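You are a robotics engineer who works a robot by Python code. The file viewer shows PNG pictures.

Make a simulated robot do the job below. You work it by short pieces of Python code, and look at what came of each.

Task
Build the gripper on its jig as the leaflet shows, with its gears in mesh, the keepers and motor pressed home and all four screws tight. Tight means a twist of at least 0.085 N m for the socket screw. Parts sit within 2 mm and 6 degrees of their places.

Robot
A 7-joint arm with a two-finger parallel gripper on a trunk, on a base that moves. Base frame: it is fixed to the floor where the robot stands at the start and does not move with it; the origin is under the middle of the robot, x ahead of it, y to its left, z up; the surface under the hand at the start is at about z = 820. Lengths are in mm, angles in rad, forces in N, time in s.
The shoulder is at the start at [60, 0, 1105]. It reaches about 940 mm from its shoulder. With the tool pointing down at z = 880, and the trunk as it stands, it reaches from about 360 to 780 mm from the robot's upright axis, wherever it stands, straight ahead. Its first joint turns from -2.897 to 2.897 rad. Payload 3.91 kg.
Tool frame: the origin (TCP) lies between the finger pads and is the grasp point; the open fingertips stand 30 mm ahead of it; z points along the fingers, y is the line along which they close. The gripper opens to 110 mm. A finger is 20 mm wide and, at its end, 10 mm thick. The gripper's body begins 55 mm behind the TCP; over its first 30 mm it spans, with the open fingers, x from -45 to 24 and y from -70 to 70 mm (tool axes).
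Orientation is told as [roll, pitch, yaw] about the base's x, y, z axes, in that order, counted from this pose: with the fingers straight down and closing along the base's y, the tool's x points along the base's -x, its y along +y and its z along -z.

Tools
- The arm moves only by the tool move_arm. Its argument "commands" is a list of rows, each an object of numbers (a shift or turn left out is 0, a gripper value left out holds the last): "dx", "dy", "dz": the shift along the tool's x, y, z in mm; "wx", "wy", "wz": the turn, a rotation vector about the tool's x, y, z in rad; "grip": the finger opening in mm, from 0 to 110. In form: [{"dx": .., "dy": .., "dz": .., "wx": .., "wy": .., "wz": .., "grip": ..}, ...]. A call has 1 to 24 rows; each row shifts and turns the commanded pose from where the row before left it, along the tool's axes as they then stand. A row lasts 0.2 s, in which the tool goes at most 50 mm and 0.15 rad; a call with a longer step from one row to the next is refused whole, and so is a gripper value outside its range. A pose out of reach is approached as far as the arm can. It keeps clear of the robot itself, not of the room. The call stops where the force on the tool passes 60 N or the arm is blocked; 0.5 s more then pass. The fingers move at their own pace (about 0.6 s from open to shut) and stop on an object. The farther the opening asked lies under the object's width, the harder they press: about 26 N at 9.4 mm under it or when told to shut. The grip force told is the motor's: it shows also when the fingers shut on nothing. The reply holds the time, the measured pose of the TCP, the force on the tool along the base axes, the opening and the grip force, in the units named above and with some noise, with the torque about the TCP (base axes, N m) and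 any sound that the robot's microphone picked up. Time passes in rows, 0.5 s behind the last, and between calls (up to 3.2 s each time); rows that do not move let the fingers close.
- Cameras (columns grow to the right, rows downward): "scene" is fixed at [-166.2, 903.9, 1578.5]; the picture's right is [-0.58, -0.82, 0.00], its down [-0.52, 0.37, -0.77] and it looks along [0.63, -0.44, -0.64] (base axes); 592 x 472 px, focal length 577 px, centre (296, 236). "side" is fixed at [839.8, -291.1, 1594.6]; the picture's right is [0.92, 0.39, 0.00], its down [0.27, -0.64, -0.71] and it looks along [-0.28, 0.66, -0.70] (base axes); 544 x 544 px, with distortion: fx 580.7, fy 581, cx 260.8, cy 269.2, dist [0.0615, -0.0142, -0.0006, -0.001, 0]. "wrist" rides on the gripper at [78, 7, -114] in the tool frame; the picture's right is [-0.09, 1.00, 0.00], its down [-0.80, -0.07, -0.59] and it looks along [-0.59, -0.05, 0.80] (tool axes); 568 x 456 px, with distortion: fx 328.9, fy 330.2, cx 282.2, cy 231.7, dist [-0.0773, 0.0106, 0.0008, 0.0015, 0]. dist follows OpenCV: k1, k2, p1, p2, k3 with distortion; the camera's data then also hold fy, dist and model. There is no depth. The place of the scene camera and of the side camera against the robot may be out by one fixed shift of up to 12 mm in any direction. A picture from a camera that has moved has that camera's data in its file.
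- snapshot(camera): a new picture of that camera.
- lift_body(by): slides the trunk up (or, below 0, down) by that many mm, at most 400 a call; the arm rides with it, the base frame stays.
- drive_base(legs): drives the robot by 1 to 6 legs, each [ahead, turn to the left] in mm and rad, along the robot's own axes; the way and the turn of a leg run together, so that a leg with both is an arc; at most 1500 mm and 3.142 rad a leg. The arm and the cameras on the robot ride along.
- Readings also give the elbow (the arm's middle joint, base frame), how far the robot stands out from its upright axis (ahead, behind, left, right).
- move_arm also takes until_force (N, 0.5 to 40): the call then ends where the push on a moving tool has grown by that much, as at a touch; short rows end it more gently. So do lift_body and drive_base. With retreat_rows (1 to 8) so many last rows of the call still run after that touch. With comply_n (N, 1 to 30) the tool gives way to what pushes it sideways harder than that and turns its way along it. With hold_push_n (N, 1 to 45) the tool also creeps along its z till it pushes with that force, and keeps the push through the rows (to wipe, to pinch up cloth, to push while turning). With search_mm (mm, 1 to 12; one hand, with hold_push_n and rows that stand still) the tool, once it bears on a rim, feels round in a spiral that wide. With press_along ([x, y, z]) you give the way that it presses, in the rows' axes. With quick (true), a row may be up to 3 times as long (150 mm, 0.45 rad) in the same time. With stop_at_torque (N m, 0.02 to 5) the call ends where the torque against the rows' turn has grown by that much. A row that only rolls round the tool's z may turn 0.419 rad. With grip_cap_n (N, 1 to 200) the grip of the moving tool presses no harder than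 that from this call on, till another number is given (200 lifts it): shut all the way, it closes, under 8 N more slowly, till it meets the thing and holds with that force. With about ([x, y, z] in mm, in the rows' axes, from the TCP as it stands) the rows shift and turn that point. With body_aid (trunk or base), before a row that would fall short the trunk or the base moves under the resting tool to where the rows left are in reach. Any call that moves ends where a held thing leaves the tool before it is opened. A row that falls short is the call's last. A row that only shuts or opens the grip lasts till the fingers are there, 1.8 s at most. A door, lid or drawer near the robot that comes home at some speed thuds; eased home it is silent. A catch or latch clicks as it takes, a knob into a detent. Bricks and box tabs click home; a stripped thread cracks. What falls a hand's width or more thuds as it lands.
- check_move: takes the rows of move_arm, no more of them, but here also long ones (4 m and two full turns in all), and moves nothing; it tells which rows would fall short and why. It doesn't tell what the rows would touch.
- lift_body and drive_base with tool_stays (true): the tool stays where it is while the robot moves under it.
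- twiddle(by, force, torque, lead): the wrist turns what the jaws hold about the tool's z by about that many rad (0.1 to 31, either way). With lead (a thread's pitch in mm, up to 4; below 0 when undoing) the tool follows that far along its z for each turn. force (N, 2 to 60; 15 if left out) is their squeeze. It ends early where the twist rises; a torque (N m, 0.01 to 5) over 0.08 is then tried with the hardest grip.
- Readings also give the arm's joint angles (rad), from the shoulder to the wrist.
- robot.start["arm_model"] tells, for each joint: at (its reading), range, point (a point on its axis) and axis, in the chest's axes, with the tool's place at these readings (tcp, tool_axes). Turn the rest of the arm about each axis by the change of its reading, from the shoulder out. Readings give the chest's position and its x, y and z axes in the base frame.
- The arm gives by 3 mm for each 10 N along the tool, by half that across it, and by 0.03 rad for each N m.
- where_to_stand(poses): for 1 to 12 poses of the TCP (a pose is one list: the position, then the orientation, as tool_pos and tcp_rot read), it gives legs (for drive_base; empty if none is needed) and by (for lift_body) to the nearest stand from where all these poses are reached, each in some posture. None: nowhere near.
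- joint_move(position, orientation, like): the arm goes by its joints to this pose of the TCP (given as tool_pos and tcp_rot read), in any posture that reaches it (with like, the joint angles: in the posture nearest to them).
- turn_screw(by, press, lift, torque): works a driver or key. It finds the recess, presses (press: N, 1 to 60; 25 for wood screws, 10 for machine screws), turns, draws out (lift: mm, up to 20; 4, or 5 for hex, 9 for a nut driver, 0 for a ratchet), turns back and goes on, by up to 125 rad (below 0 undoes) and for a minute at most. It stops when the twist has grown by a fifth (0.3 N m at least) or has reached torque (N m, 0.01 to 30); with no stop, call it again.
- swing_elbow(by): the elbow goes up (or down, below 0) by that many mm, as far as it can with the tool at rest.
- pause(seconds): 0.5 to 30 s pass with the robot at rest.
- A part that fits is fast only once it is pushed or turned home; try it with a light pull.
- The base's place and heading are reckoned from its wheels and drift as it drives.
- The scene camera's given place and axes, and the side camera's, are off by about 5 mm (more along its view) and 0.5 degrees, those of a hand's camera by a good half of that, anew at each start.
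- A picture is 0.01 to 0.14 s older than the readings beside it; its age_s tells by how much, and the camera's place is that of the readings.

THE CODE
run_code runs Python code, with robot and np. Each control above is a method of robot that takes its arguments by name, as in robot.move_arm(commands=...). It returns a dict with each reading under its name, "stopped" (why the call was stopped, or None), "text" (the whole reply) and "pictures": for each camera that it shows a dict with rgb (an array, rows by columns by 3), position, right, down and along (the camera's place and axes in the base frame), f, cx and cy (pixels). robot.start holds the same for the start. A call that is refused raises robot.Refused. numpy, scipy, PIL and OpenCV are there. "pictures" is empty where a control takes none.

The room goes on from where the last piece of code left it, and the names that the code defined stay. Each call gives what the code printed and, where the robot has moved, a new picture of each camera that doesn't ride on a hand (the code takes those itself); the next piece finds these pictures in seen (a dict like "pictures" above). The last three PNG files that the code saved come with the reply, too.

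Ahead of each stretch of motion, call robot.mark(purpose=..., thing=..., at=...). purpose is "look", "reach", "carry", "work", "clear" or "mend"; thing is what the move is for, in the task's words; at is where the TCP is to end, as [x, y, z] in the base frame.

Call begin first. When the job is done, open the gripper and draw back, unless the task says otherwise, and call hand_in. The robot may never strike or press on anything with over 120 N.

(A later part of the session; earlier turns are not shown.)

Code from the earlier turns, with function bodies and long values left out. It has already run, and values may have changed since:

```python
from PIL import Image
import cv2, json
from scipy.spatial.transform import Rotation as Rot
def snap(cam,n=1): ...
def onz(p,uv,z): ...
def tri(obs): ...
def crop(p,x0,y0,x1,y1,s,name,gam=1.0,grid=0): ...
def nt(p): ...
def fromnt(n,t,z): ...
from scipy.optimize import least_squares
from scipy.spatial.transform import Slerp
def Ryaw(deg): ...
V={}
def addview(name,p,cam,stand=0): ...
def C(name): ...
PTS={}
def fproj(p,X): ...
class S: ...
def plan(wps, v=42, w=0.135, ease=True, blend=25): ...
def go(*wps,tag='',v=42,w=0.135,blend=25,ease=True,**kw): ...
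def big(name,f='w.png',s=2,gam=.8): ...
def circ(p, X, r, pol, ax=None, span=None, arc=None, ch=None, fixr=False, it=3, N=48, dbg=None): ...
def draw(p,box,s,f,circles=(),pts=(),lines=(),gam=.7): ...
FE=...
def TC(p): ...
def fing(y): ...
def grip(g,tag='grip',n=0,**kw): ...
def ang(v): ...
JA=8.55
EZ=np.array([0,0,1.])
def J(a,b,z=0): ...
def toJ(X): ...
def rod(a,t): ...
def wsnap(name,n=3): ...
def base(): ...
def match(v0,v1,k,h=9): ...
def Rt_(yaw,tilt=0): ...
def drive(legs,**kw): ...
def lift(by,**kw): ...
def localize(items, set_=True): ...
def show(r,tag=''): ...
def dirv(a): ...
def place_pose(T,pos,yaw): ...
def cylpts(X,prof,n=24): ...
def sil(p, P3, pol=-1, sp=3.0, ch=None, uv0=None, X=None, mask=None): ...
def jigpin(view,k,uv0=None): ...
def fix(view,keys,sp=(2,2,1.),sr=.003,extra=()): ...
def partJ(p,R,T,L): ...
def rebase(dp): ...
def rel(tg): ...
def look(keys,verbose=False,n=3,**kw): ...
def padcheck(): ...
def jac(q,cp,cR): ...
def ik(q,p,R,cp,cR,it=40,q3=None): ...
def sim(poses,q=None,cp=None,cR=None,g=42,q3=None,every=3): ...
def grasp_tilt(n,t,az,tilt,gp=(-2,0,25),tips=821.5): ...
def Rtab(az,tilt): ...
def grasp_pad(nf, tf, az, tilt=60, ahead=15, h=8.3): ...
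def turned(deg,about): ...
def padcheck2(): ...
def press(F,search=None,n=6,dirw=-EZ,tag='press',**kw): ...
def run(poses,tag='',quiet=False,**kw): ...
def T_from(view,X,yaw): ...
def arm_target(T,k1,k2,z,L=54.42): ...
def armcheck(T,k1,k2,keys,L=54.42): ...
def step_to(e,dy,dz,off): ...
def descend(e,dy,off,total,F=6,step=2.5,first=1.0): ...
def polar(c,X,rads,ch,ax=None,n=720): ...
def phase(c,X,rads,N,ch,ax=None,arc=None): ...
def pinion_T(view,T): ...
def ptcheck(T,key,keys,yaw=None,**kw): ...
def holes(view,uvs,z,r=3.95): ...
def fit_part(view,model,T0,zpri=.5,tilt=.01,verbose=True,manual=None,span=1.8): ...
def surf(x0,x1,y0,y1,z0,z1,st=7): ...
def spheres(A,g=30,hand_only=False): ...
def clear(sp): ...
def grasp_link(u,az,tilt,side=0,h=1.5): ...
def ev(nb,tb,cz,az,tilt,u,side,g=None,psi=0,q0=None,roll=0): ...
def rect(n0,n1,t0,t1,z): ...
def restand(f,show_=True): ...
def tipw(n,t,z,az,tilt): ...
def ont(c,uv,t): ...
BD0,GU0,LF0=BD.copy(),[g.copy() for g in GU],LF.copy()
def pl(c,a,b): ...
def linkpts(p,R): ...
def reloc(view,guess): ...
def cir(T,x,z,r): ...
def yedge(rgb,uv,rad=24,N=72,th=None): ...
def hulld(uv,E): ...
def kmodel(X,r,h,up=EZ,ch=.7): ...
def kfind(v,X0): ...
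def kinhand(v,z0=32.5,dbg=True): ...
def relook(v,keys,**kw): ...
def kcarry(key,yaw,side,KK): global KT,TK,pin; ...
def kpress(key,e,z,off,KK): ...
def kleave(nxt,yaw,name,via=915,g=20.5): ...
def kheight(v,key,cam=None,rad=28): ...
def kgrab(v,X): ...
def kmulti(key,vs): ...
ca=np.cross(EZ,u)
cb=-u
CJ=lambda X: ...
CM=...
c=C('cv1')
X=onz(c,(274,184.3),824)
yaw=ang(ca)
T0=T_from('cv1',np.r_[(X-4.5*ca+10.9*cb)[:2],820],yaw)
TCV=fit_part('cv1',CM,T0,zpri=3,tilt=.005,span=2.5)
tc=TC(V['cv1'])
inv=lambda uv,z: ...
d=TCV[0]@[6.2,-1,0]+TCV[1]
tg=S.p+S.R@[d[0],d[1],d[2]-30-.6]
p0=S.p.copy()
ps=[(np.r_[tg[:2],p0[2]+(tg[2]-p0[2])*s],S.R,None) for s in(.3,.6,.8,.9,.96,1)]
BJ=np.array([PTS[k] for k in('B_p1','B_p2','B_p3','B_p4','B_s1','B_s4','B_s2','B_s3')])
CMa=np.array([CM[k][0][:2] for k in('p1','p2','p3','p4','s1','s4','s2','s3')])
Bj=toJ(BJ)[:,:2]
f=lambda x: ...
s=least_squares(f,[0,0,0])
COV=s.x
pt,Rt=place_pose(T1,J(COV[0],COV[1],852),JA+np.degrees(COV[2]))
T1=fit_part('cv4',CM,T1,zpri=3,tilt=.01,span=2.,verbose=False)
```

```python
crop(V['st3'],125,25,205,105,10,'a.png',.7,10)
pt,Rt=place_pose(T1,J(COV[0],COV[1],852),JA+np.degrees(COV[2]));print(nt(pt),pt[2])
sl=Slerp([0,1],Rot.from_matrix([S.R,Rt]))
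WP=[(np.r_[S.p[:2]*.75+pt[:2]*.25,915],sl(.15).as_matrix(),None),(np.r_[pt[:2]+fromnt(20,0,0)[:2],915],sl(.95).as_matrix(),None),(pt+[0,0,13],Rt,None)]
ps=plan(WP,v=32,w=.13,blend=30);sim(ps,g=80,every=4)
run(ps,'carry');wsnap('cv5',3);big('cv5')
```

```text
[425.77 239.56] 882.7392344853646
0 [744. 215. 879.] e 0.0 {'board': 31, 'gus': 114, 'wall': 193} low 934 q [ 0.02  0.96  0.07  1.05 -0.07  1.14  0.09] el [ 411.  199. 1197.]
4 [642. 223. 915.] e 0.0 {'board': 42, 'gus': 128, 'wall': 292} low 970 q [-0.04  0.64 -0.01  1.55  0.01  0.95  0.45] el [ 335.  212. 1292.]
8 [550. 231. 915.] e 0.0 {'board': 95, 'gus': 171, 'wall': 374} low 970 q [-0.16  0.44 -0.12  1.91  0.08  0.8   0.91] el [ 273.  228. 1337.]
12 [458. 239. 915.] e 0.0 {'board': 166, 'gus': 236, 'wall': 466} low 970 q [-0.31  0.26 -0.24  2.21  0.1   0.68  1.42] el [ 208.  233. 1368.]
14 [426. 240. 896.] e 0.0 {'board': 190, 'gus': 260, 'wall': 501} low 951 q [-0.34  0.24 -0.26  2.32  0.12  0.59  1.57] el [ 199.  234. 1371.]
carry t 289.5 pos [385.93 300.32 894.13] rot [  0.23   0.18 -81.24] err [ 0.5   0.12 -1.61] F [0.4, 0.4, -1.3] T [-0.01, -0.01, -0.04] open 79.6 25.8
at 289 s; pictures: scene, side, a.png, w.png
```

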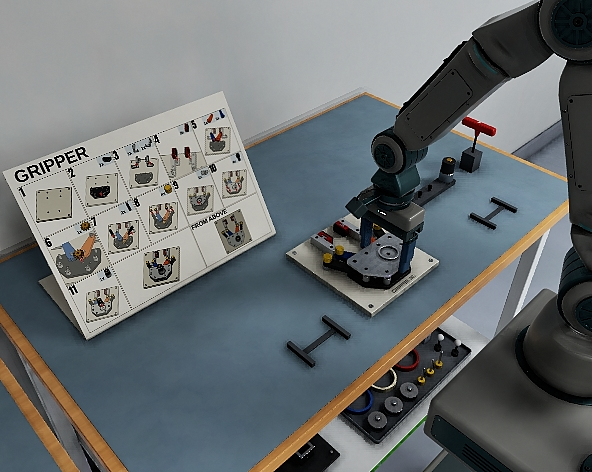

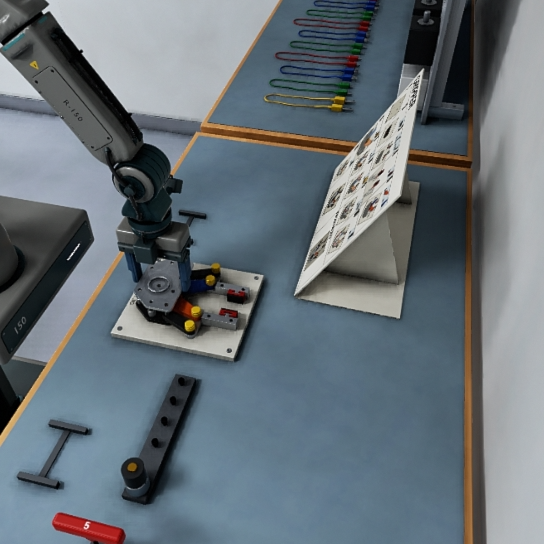

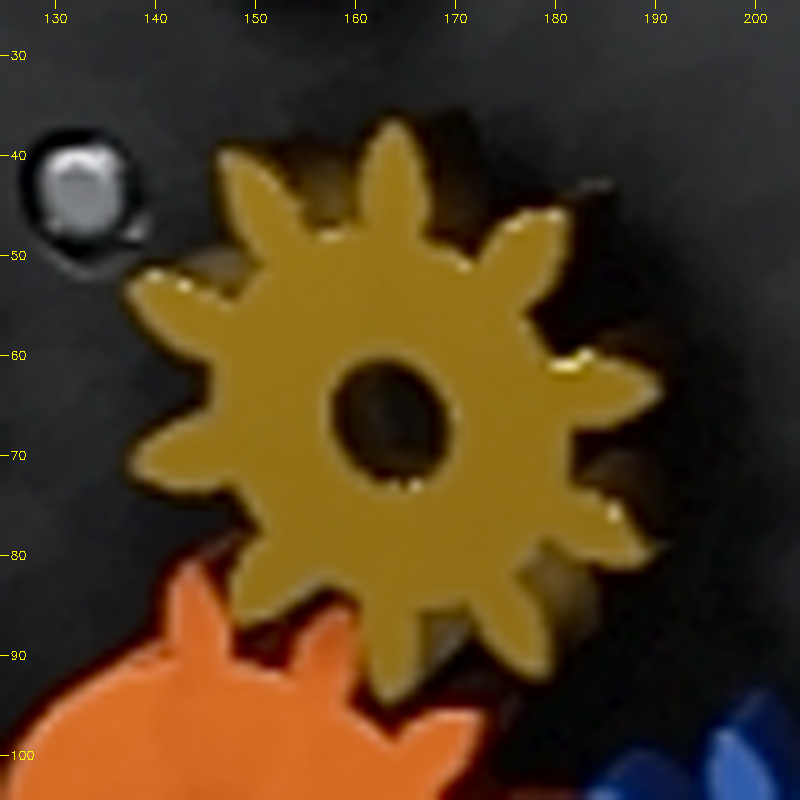

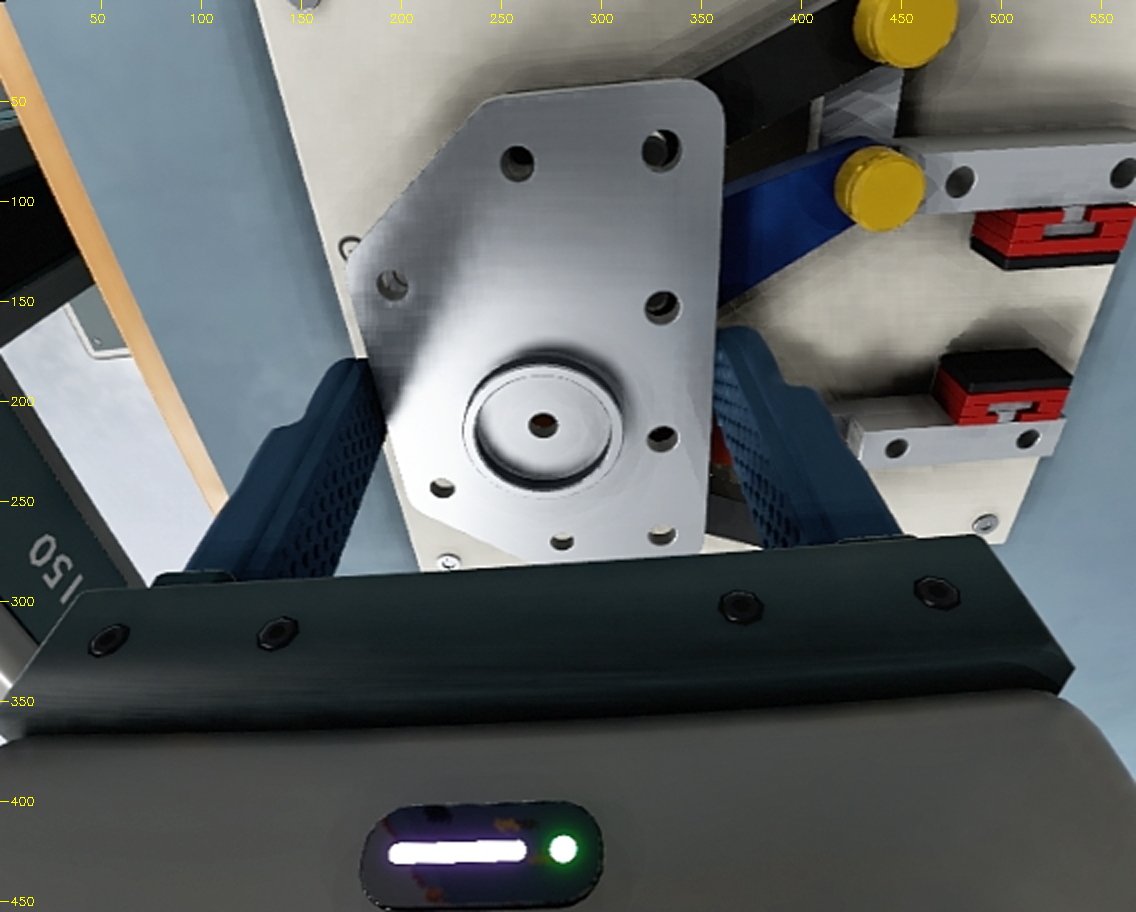

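```python
acc={}
for v in('Kdone','k1a_up'):
    relook(v,['B_p1','B_p2','B_p3','B_p4','screwFL']+(['screwFR'] if v=='Kdone' else []),sp=(2,2,.7))
    cf=V[v]['fix']
    for k in['R_h1','R_h2','L_h1','L_h2']:
        X,r,res=circ(cf,PTS[k],*FE[k]);print(k,toJ(PTS[k]),toJ(X),'r %.2f %.2f'%(r,res))
def covcheck(keys,**kw):
    p,R=look(keys,sp=(2,2,1),sr=.003,verbose=True);P=partJ(p,R,T1,[[33.7,49.9,0],[33.7,-49.9,0],[-24,0,0],[33.7,0,0]]);G=toJ([PTS['B_p1'],PTS['B_p4']])
    e=np.array([33.7+COV[0],COV[1]])-P[3,:2];dy=np.degrees(COV[2])-ang(P[3]-P[2]);print('pts',P,'e',e,'dyaw %.2f'%dy);return e,dy,P[:3,2].mean(),R@(T1[0]@[33.7,0,0]+T1[1])
KC=['L_h1','R_h1','R_h2','screwFR','screwNR']
e,dy,z,off=covcheck(KC)
draw(V[S.v]['fix'],(150,0,568,290),2.6,'a.png',circles=[(PTS[k],FE[k][0]) for k in KC+['B_p1','B_p2','B_p3','B_p4','B_s1','B_s2','screwNL','L_h2']])
```

```text
B_p1 [ 0.29 -0.43] r 2.27 res 0.12 False
   B_p2 [-1.33  3.95] r 4.58 res 0.16 False
   B_p3 [ 0.54 -2.95] r 3.19 res 0.11 True
   B_p4 [ 1.14 -2.31] r 3.26 res 0.13 True
   screwFL [-0.89 -2.73] r 4.90 res 0.17 True
   screwFR [-0.67 -1.84] r 4.73 res 0.13 True
fix [-1.17  2.21  1.4 ] [-0.09 -0.15 -0.32] res [ 0.4  0.3 -0.4 -0.9 -0.3  0.1  0.3  0.4]
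R_h1 [106.05 -37.56 848.  ] [105.75 -37.39 848.  ] r 3.38 0.04
R_h2 [146.11 -37.51 848.  ] [145.81 -37.19 848.  ] r 3.13 0.07
L_h1 [105.6   37.85 848.  ] [105.61  38.07 848.  ] r 3.37 0.07
L_h2 [145.56  38.18 848.  ] [145.74  38.34 848.  ] r 3.38 0.10
   B_p1 [-0.08 -2.61] r 3.45 res 0.08 True
   B_p2 [-0.06 -2.25] r 3.31 res 0.13 True
   B_p3 [ 0.04 -1.7 ] r 3.13 res 0.06 True
   B_p4 [ 0.53 -1.17] r 3.20 res 0.13 True
   screwFL [-0.73 -1.45] r 4.88 res 0.16 True
fix [-0.17  1.3   1.52] [-0.06  0.35 -0.36] res [ 0.2 -0.   0.2  0.3 -0.1  0.4 -0.3 -0.4 -0.2 -0.2]
R_h1 [106.05 -37.56 848.  ] [106.08 -37.87 848.  ] r 3.39 0.04
R_h2 [146.11 -37.51 848.  ] [146.15 -38.39 848.  ] r 3.30 0.09
L_h1 [105.6   37.85 848.  ] [106.01  37.97 848.  ] r 3.33 0.07
L_h2 [145.56  38.18 848.  ] [146.17  38.12 848.  ] r 3.37 0.10
   L_h1 [-0.23 -2.36  0.  ] r 3.45 res 0.07 
   R_h1 [-0.26 -2.15  0.  ] r 3.38 res 0.06 
   R_h2 [-0.35 -2.12  0.  ] r 3.36 res 0.06 
   screwFR [-0.85 -0.94  0.  ] r 4.65 res 0.11 
   screwNR [ 0.36 -0.95  0.  ] r 3.85 res 0.19 DROPPED
fix [-0.81  3.07  0.5 ] [-0.15 -0.09 -0.1 ] res [ 0.  -0.   0.1 -0.2 -0.  -0.2 -0.1  0.7]
pts [[ 33.83  53.03 863.86]
 [ 34.12 -46.77 864.14]
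 [-23.72   2.96 863.77]
 [ 33.98   3.13 864.  ]] e [-0.29 -3.22] dyaw 0.04
at 289 s; pictures: a.png
```

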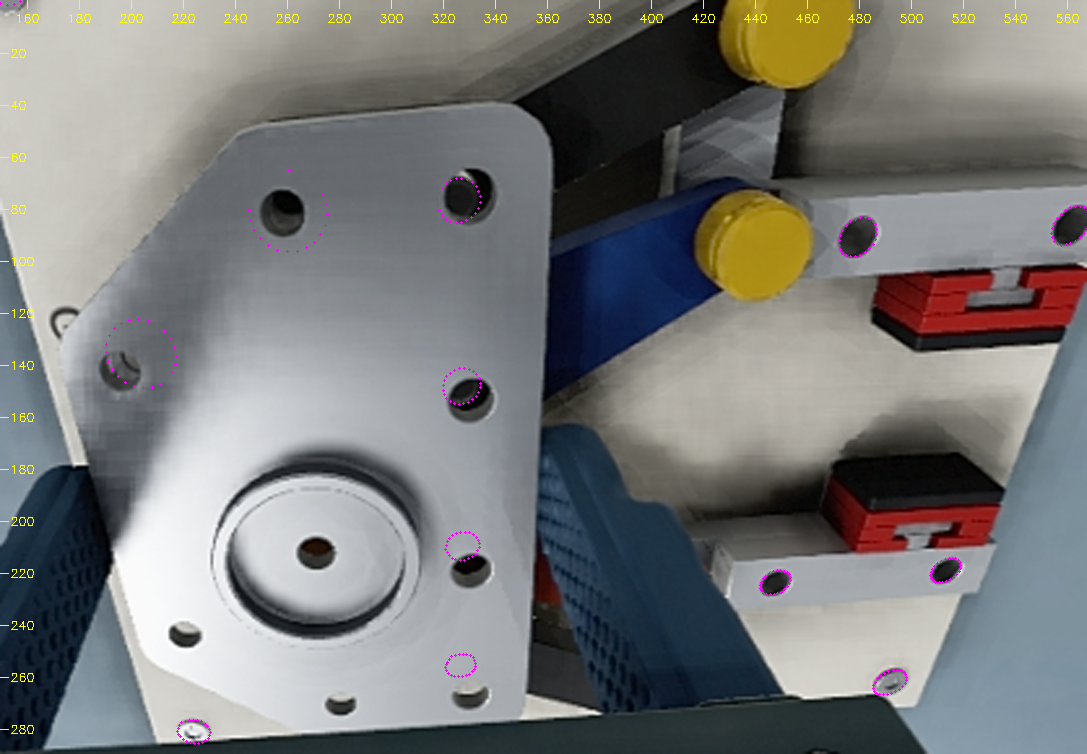

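```python
pn,Rn=step_to(e*.9,dy,z-858.4,off)
run([((S.p+pn)/2,Rn,None),(pn,Rn,None)],'align')
KC=['L_h1','R_h1','R_h2','screwFR']
e,dy,z,off=covcheck(KC)
draw(V[S.v]['fix'],(150,0,568,290),2.6,'a.png',circles=[(PTS[k],FE[k][0]) for k in KC+['B_p1','B_p2','B_p3','B_p4','B_s1','B_s2','screwNL','screwNR','L_h2']])
```

```text
align t 290.3 pos [386.02 297.52 888.95] rot [  0.14   0.1  -81.23] err [ 0.42  0.24 -1.26] F [-0.3, 0.5, -1.4] T [0.0, -0.02, 0.02] open 79.6 26.0 
   L_h1 [-0.95  1.6   0.  ] r 3.44 res 0.07 
   R_h1 [-0.92  1.89  0.  ] r 3.37 res 0.05 
   R_h2 [-1.18  1.93  0.  ] r 3.33 res 0.04 
   screwFR [-1.31  2.68  0.  ] r 5.00 res 0.20 
fix [-0.33  1.78  0.92] [-0.09 -0.09 -0.1 ] res [ 0.  -0.  -0.  -0.1  0.1 -0.1 -0.1  0.4]
pts [[ 33.75  48.88 859.05]
 [ 34.04 -50.91 859.38]
 [-23.81  -1.19 859.06]
 [ 33.89  -1.02 859.21]] e [-0.21  0.93] dyaw 0.03
at 290 s; pictures: scene, side, a.png
```

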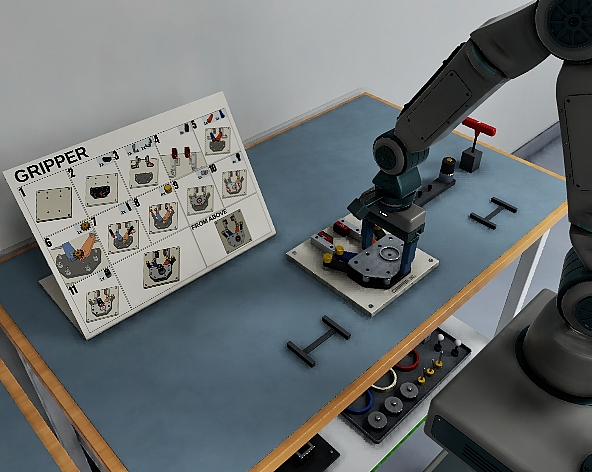

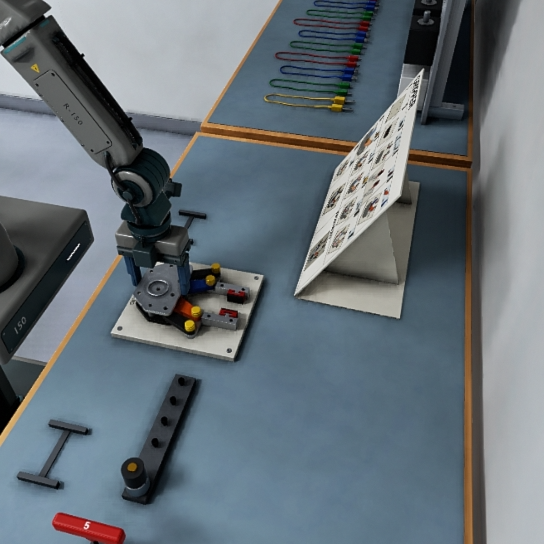

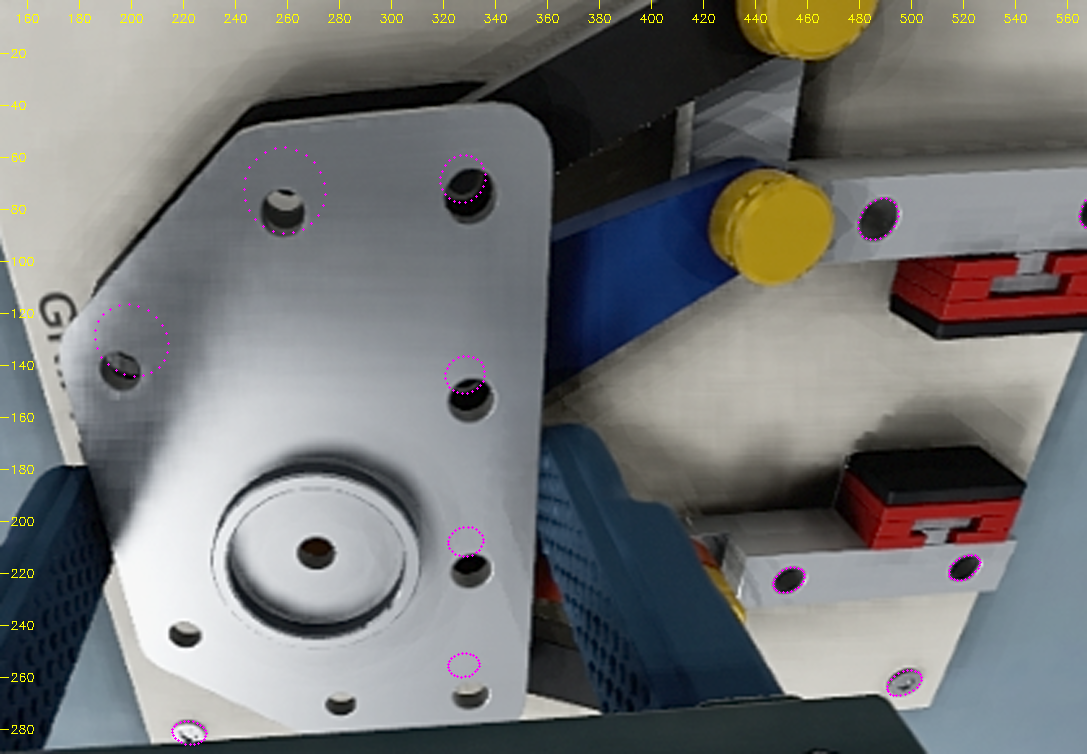

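```python
r=descend(e*.8,dy,off,z-851.7+1.5,F=5,first=.4,step=1.8)
e,dy,z,off=covcheck(KC)
draw(V[S.v]['fix'],(150,0,568,290),2.6,'a.png',circles=[(PTS[k],FE[k][0]) for k in KC])
```

```text
down t 292.1 pos [385.4  298.98 883.47] rot [  0.05   0.09 -81.17] err [ 0.08  1.01 -1.26] F [-0.1, -0.2, 2.0] T [0.05, 0.12, 0.04] open 79.6 26.3 STOP: stopped in row 6: the force on the tool changed by as much as was asked; the commanded pose now lies on the row's line, as far along as the tool got
   L_h1 [-0.12  0.64  0.  ] r 3.50 res 0.07 
   R_h1 [0.06 0.03 0.  ] r 3.44 res 0.06 
   R_h2 [0.27 0.18 0.  ] r 3.42 res 0.08 
   screwFR [-0.45  1.42  0.  ] r 4.23 res 0.14 
fix [ 0.29  1.26 -0.12] [-0.16 -0.09 -0.11] res [ 0.   0.1 -0.  -0.3 -0.  -0.3 -0.   1.1]
pts [[ 33.77  49.81 852.41]
 [ 34.18 -49.98 852.85]
 [-23.72  -0.32 852.59]
 [ 33.98  -0.08 852.63]] e [-0.29 -0.  ] dyaw -0.03
at 292 s; pictures: scene, side, a.png
```

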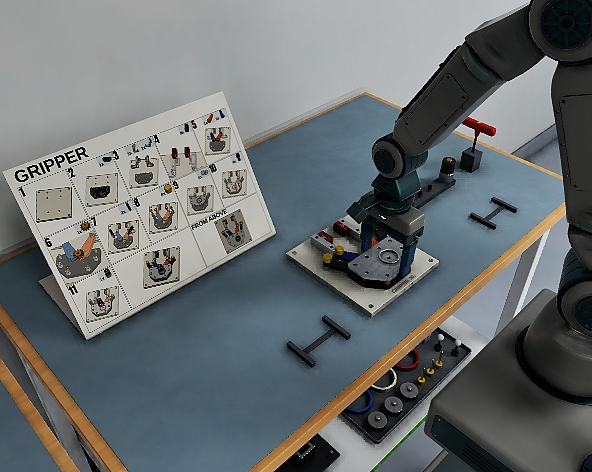

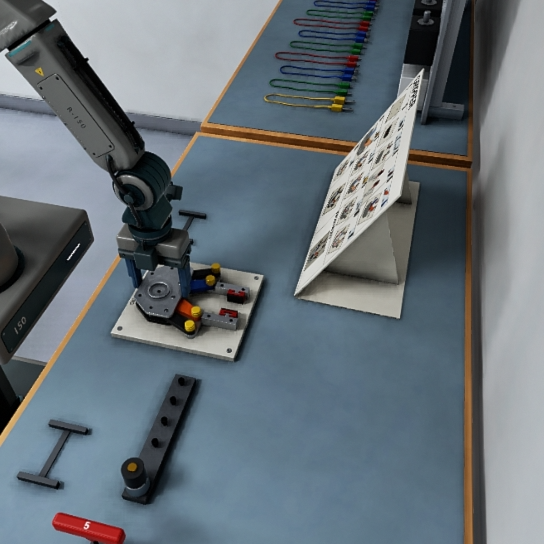

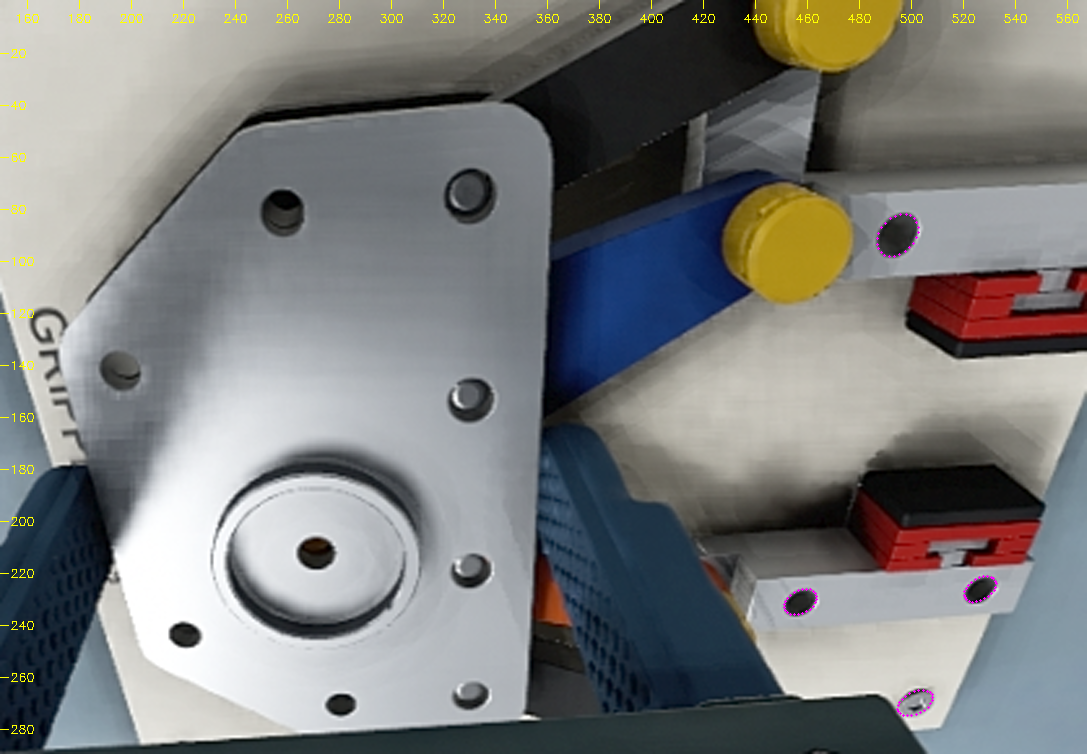

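```python
robot.mark(purpose='clear',thing='cover',at=[float(x) for x in S.p+[0,0,35]])
grip(88)
go((S.p+[0,0,36],None,None),v=24)
wsnap('Cdone');big('Cdone')
p=snap('scene',8);addview('sceneC',p,'scene')
def board_ortho(c,u0,u1,v0,v1,s):
    o=fromnt(*BD0[2]);eu=fromnt(*BD0[1])-o;ev=fromnt(*BD0[3])-o
    uu,vv=np.meshgrid(np.linspace(u0,u1,int((u1-u0)*420*s)),np.linspace(v0,v1,int((v1-v0)*300*s)))
    X=o+uu.reshape(-1,1)*eu+vv.reshape(-1,1)*ev;uv=fproj(c,X).reshape(*uu.shape,2).astype(np.float32)
    return cv2.remap(c['rgb'],uv[...,0],uv[...,1],cv2.INTER_CUBIC)
Image.fromarray(board_ortho(C('sceneC'),.55,1,.35,1,5)).save('a.png')
print([k for k in V if V[k]['cam']=='wrist' and V[k]['stand']<2][:30])
```

```text
grip t 292.7 pos [385.48 299.06 883.39] rot [  0.03   0.08 -81.17] err [ 0.15  1.09 -1.34] F [-0.1, -0.4, 0.5] T [-0.03, -0.02, 0.02] open 87.9 0.1 
   > mean force: [-0.04, -0.23, 0.2]
 t 293.7 pos [387.26 297.31 917.94] rot [  0.12   0.18 -81.08] err [ 1.93 -0.66 -2.79] F [0.0, 0.2, 1.3] T [-0.01, 0.02, -0.01] open 87.9 0.0 
['W0', 'W1', 'W2', 'W3', 'W4', 'W5', 'W6', 'W7', 'W8']
at 294 s; pictures: scene, side, w.png, a.png
```

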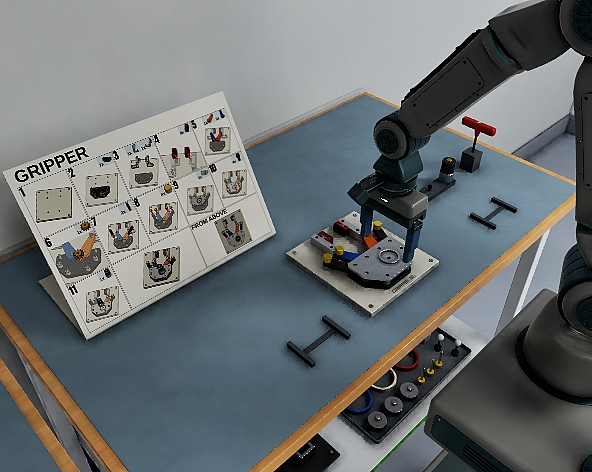

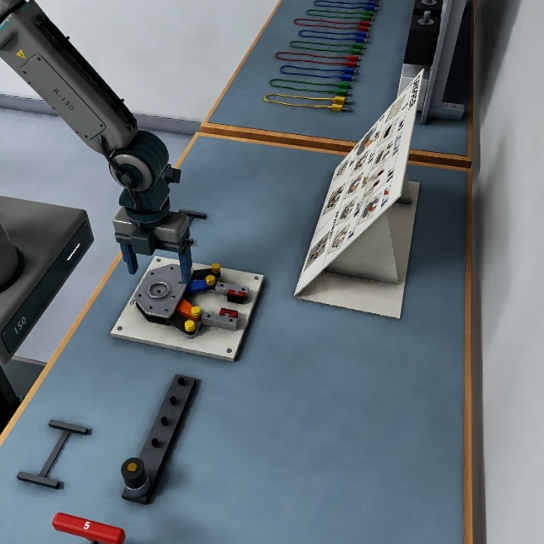

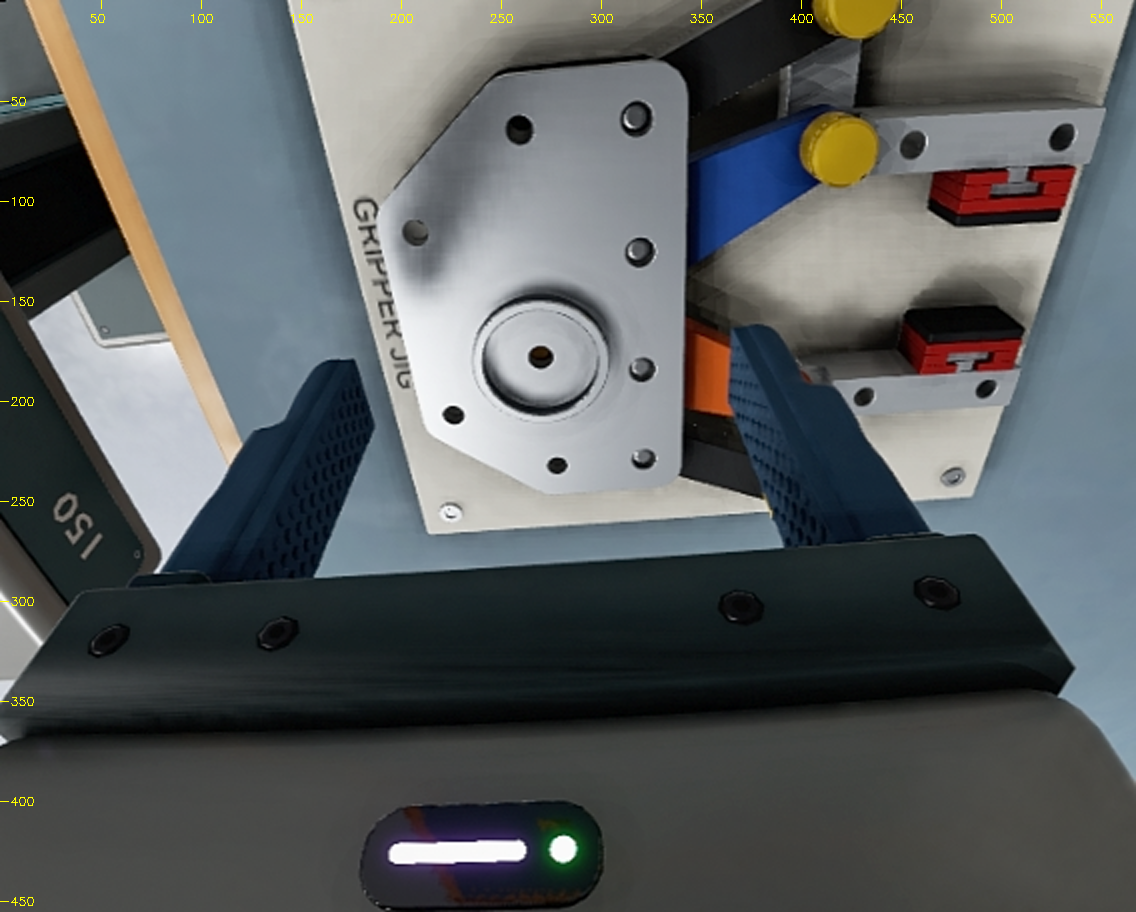

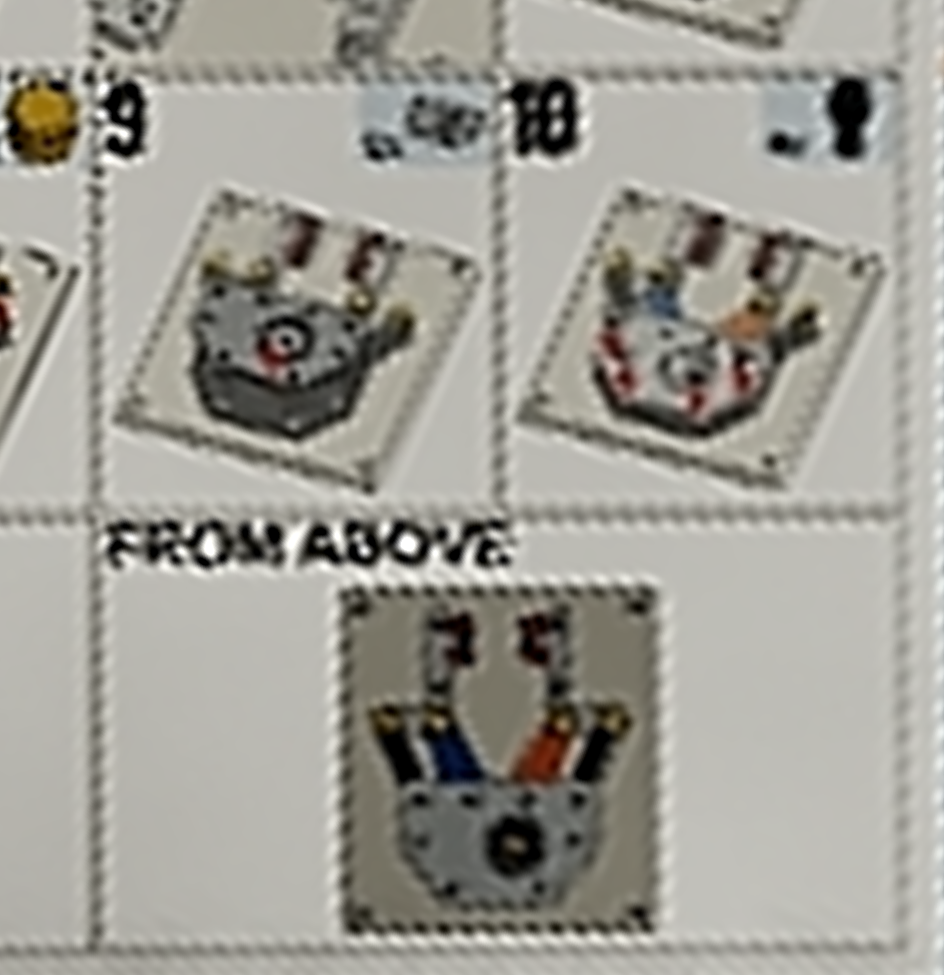

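```python
relook('Cdone',['L_h1','L_h2','R_h1','R_h2','screwFR'],sp=(2,2,1))
cf=V['Cdone']['fix']
for k,(X,r,pol) in CM.items():
    P=J(X[0]+COV[0],X[1]+COV[1],856);Xn,rr,res=circ(cf,P,r,-1);print(k,toJ(Xn)-toJ(P),'r %.2f %.2f'%(rr,res));PTS['C_'+k]=P;FE['C_'+k]=(r,-1)
crop(V['W143'],0,170,180,270,6,'a.png',.45,10)
crop(V['Kdone'],0,150,180,250,6,'b.png',.45,10)
p=snap('side',6);addview('sideS',p,'side');crop(p,110,365,210,510,7,'c.png',.6,10)
```

```text
L_h1 [-0.42 -2.04] r 3.41 res 0.06 True
   L_h2 [-0.59 -1.95] r 3.37 res 0.06 True
   R_h1 [-0.48 -1.79] r 3.33 res 0.09 True
   R_h2 [-0.61 -1.68] r 3.33 res 0.09 True
   screwFR [-1.26 -0.57] r 4.47 res 0.20 True
fix [-0.09  2.38  0.49] [-0.16 -0.13 -0.06] res [ 0.  -0.1 -0.   0.   0.  -0.2 -0.1 -0.2  0.1  0.7]
p1 [-0.01 -0.42  0.  ] r 3.91 0.04
p2 [ 0.19 -0.35  0.  ] r 3.96 0.05
p3 [ 0.38 -0.55  0.  ] r 3.96 0.06
p4 [ 0.55 -0.59  0.  ] r 3.96 0.08
s1 [-0.05 -0.5   0.  ] r 3.32 0.03
s4 [ 0.48 -0.93  0.  ] r 3.30 0.07
s2 [ 0.07 -0.63  0.  ] r 3.43 0.03
s3 [ 0.29 -0.94  0.  ] r 3.31 0.04
pp [ 0.35 -0.56  0.  ] r 3.66 0.03
at 294 s; pictures: a.png, b.png, c.png
```

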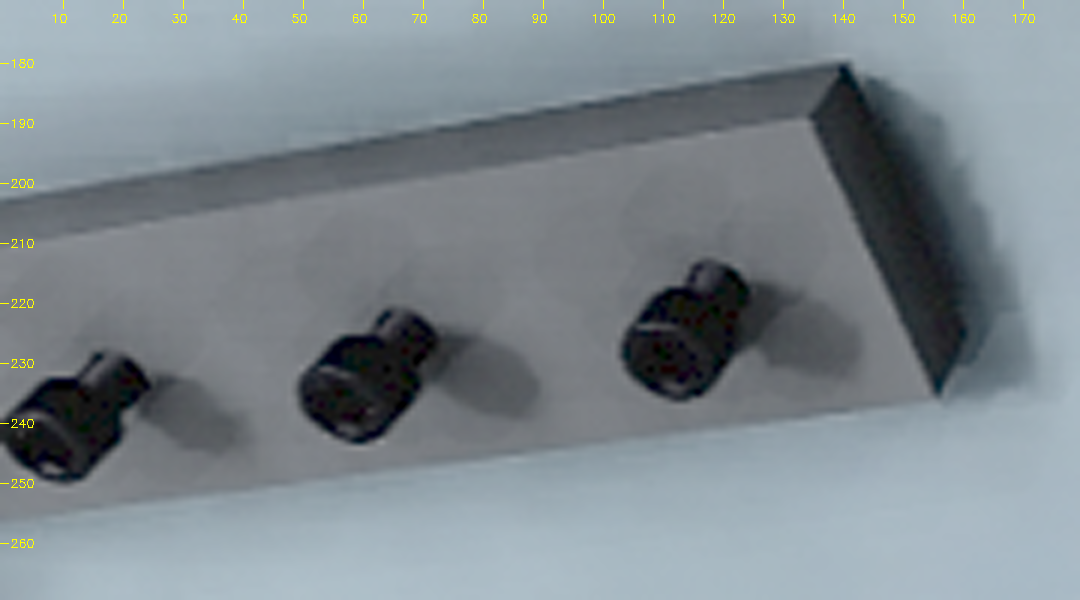

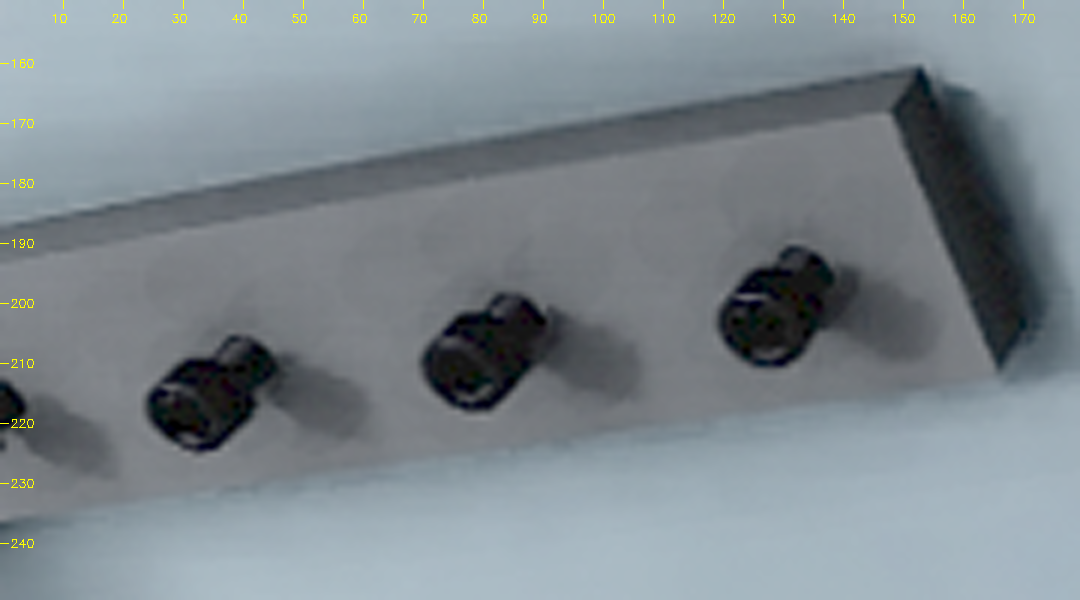

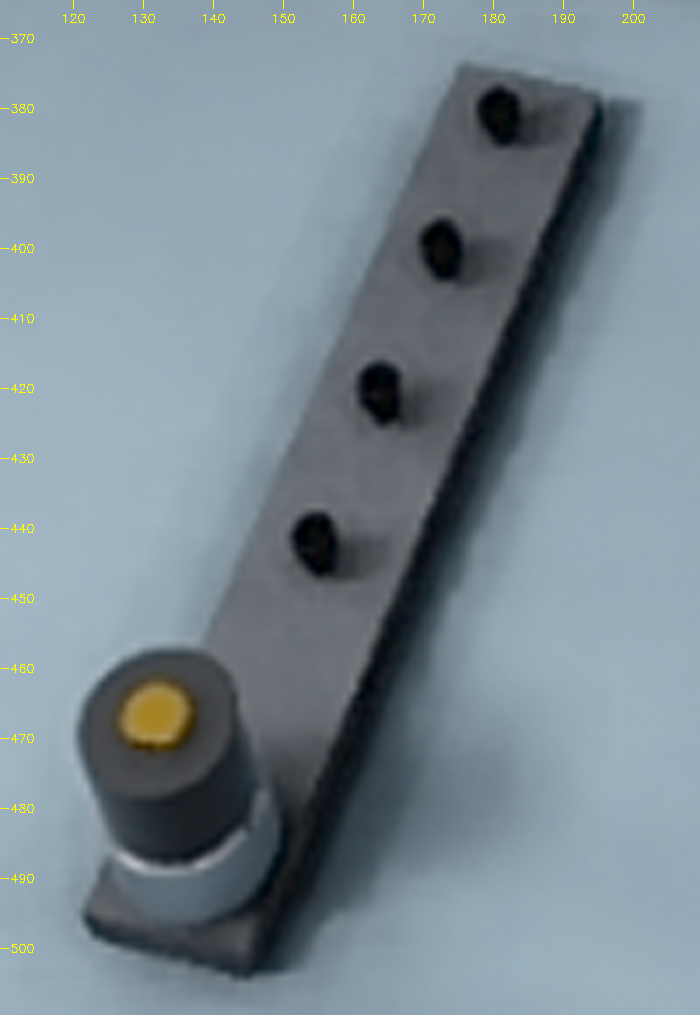

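```python
cA,cB,cS=V['W143']['fix'],V['Kdone']['fix'],C('sideS')
def height(c,bot,top,z0=820):
    B=onz(c,bot,z0);s=least_squares(lambda z:fproj(c,np.r_[B[:2],z][None])[0]-top,[830.]);return B,s.x[0],s.fun
print(height(cA,(140.3,180),(134.5,189)),height(cB,(153,160.7),(148,168)))
zs=832
for c,L in((cA,(((119,217.5),(111.3,229.3)),((67,225.5),(56.8,236.8)),((19,233),(7.8,243.3)))),(cB,(((133.5,195),(127.3,204.3)),((85.7,203),(77,211.5)),((40.5,210),(31.3,218.5))))):
    for b,t in L:
        B,h,r=height(c,b,t,zs);print(nt(B),h,r)
for i,(a,b,s_) in enumerate((((111.3,229.3),(127.3,204.3),(180.7,379.7)),((56.8,236.8),(77,211.5),(172.4,398.7)),((7.8,243.3),(31.3,218.5),(163.6,419)))):
    X,r=tri([(cA,a),(cB,b),(cS,s_)]);print(nt(X),X[2],r);PTS['sc%d'%i]=X
PTS['sc3']=onz(cS,(154.4,440.6),PTS['sc2'][2]);print(nt(PTS['sc3']))
```

```text
(array([487.32, 161.14, 820.  ]), np.float64(830.5170134712508), array([-0.62, -0.47])) (array([487.82, 161.16, 820.  ]), np.float64(830.5450581200658), array([-0.28, -0.21]))
[522.28  70.72] 843.8379683232862 [-0.44 -0.31]
[522.66  34.83] 843.7221652363004 [0.09 0.08]
[523.02  -1.08] 842.9738234246438 [0.26 0.27]
[522.98  70.47] 843.3889676415129 [-0.23 -0.16]
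[523.53  34.4 ] 843.2426857818635 [0.69 0.6 ]
[523.5   -1.91] 842.7655115865479 [0.21 0.22]
[523.52  69.99] 842.519001012561 [array([0.29, 0.25]), array([-0.06, -0.07]), array([-0.1 ,  0.03])]
[523.29  34.1 ] 842.9638258794167 [array([0.25, 0.3 ]), array([0.32, 0.13]), array([-0.27,  0.07])]
[523.24  -1.51] 842.8350936533117 [array([0.04, 0.49]), array([ 0.44, -0.12]), array([-0.24,  0.06])]
[523.72 -37.02]
at 294 s; pictures: none, as the robot has not moved
```

```python
S.p=S.p+[0,0,-1.5]
k=PTS['sc0'];robot.mark(purpose='reach',thing='socket screw',at=[float(k[0]),float(k[1]),868.])
RS=Ryaw(JA)
go((np.r_[S.p[:2]*.15+k[:2]*.85,912],Ryaw(JA-8),22),(np.r_[k[:2],885],RS,None),v=42,w=.14,blend=30)
wsnap('s0a',4);big('s0a');crop(V['s0a'],235,135,310,215,11,'a.png',.4,10)
```

```text
t 296.9 pos [507.49 147.9  884.45] rot [ 0.01 -0.26  8.6 ] err [ 0.19  0.86 -0.55] F [-0.8, 0.2, 0.8] T [0.01, 0.0, -0.02] open 21.8 0.0
at 297 s; pictures: scene, side, w.png, a.png
```

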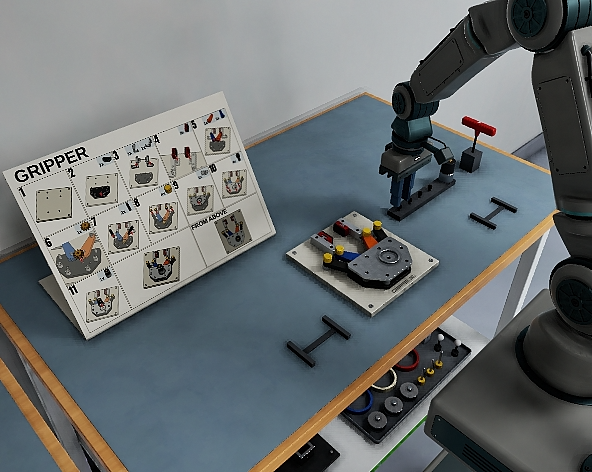

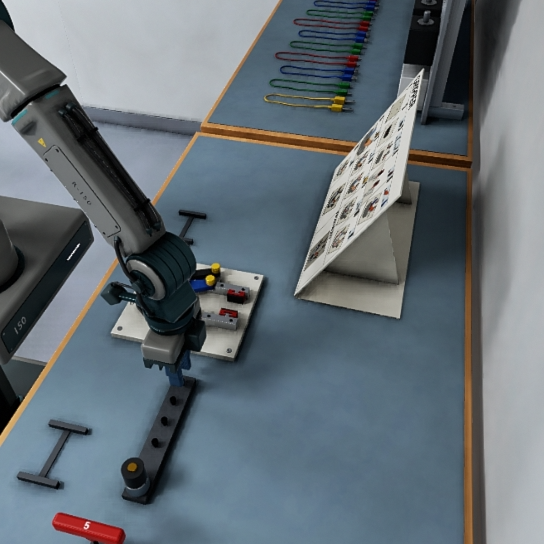

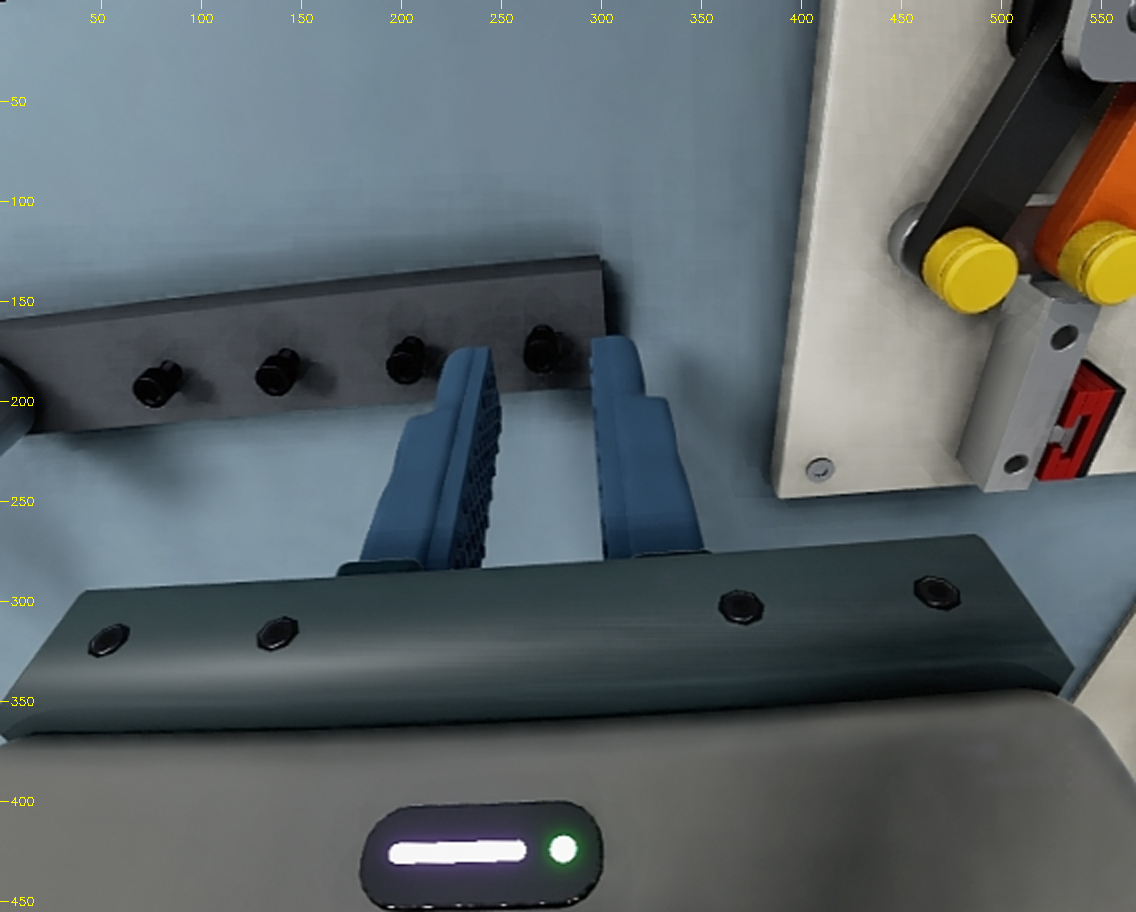

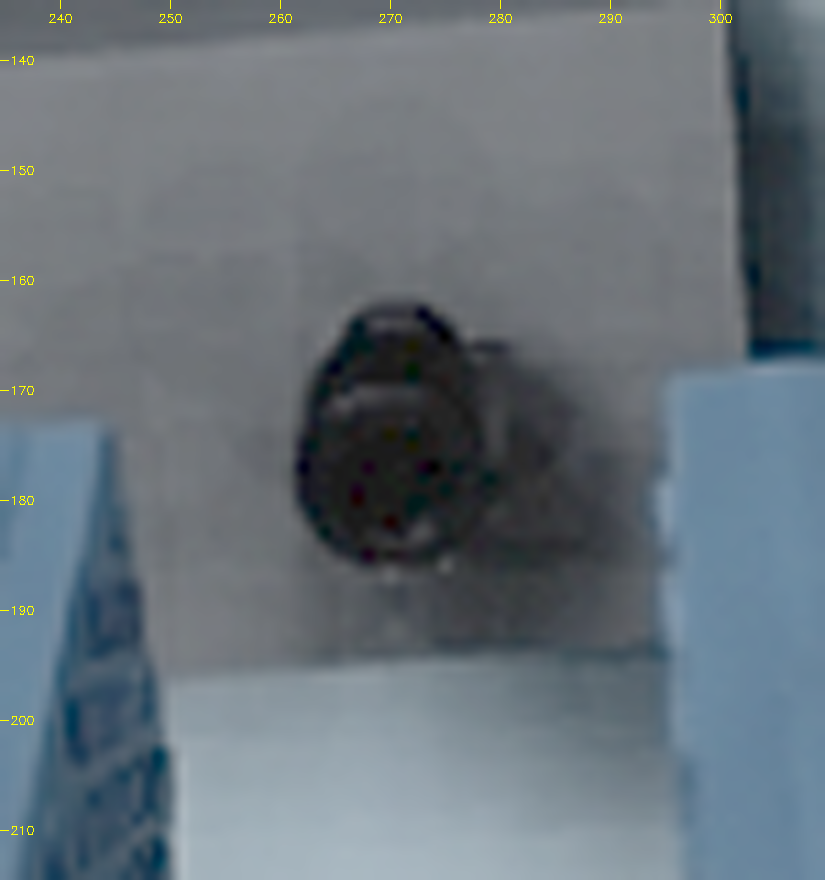

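```python
relook('s0a',['R_h1','R_h2','screwFR'],sp=(2,2,1),sr=.002)
cf=V['s0a']['fix'];hp,hR=V['s0a']['fixhand']
def shead(c,X0,arc=(-100,100),r=4.75,fixr=False,ax=None):
    X,rr,res=circ(c,X0,r,-1,arc=arc,span=1.8,fixr=fixr,ax=ax);return X,rr,res
for i,uv in enumerate(((270.2,178),(202.3,183),(136,190),(75,195.5))):
    X0=onz(cf,uv,842.4);d=X0-cf['position'];a=ang(d);X,rr,res=shead(cf,X0,(a-95,a+95));print(i,nt(X),rr,res)
    Y,r=tri([(cf,fproj(cf,X[None])[0]),(cS,((180.7,379.7),(172.4,398.7),(163.6,419),(154.4,440.6))[i])]);print('   tri',nt(Y),Y[2]);PTS['sc%d'%i]=np.r_[X[:2],842.8]
print(hR.T@(PTS['sc0']-hp))
draw(cf,(50,150,300,215),4.4,'a.png',circles=[(PTS['sc%d'%i]-[0,0,z],r) for i in range(4) for z,r in((0,4.7),(6,4.7),(12.3,3))],gam=.4)
```

```text
R_h1 [-0.07 -0.75] r 3.39 res 0.07 True
   R_h2 [-0.4  -0.68] r 3.36 res 0.09 True
   screwFR [-1.4  -1.35] r 3.93 res 0.18 False
fix [-0.24  0.03  0.69] [ 0.02  0.   -0.02] res [ 0.1 -0.1 -0.1  0.1]
0 [524.77  69.69] 4.587780518895796 0.034437380308635746
   tri [524.07  69.64] 843.4743101616572
1 [524.58  33.95] 4.846131609832627 0.030914764427430422
   tri [523.91  34.17] 843.4312010921318
2 [524.81  -2.05] 4.716720090140888 0.05535051718181913
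   tri [523.99  -1.56] 843.5648804994332
3 [525.04 -37.96] 4.722556290213211 0.03878413946365639
   tri [524.2  -37.22] 843.5435591618274
[-0.97 -1.2  42.35]
at 297 s; pictures: a.png
```

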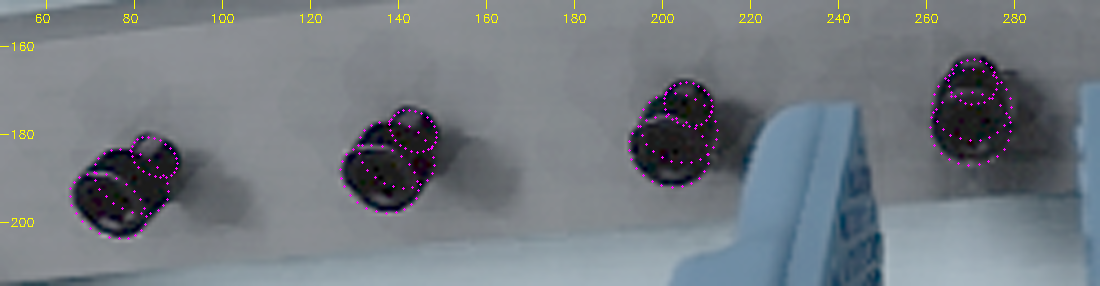

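```python
for i,t in enumerate((69.8,34.05,-1.8,-37.6)):PTS['sc%d'%i]=fromnt(524.2,t,843.3)
tg=S.p+(PTS['sc0']+[0,0,25.2]-hp)
go((np.r_[tg[:2],(S.p[2]+tg[2])/2],None,None),(tg,None,None),v=12,blend=6,tag='dn')
wsnap('s0b',3);tc=TC(V['s0b']);X,rr,res=circ(tc,np.array([0,0,25.5]),4.75,-1,arc=(85,275),span=2.5);print(X,rr,res)
draw(tc,(240,155,305,225),10,'a.png',circles=[(X,4.75),(X+[0,0,5.5],4.9)],gam=.4)
```

```text
dn t 297.9 pos [509.25 144.52 867.42] rot [-0.04 -0.31  8.51] err [ 1.21 -1.56 -0.93] F [-0.5, 0.1, -0.2] T [-0.03, 0.01, -0.02] open 21.8 0.2 
[ 0.8  -0.27 25.5 ] 4.085026922526463 0.12987772660382918
at 298 s; pictures: scene, side, a.png
```

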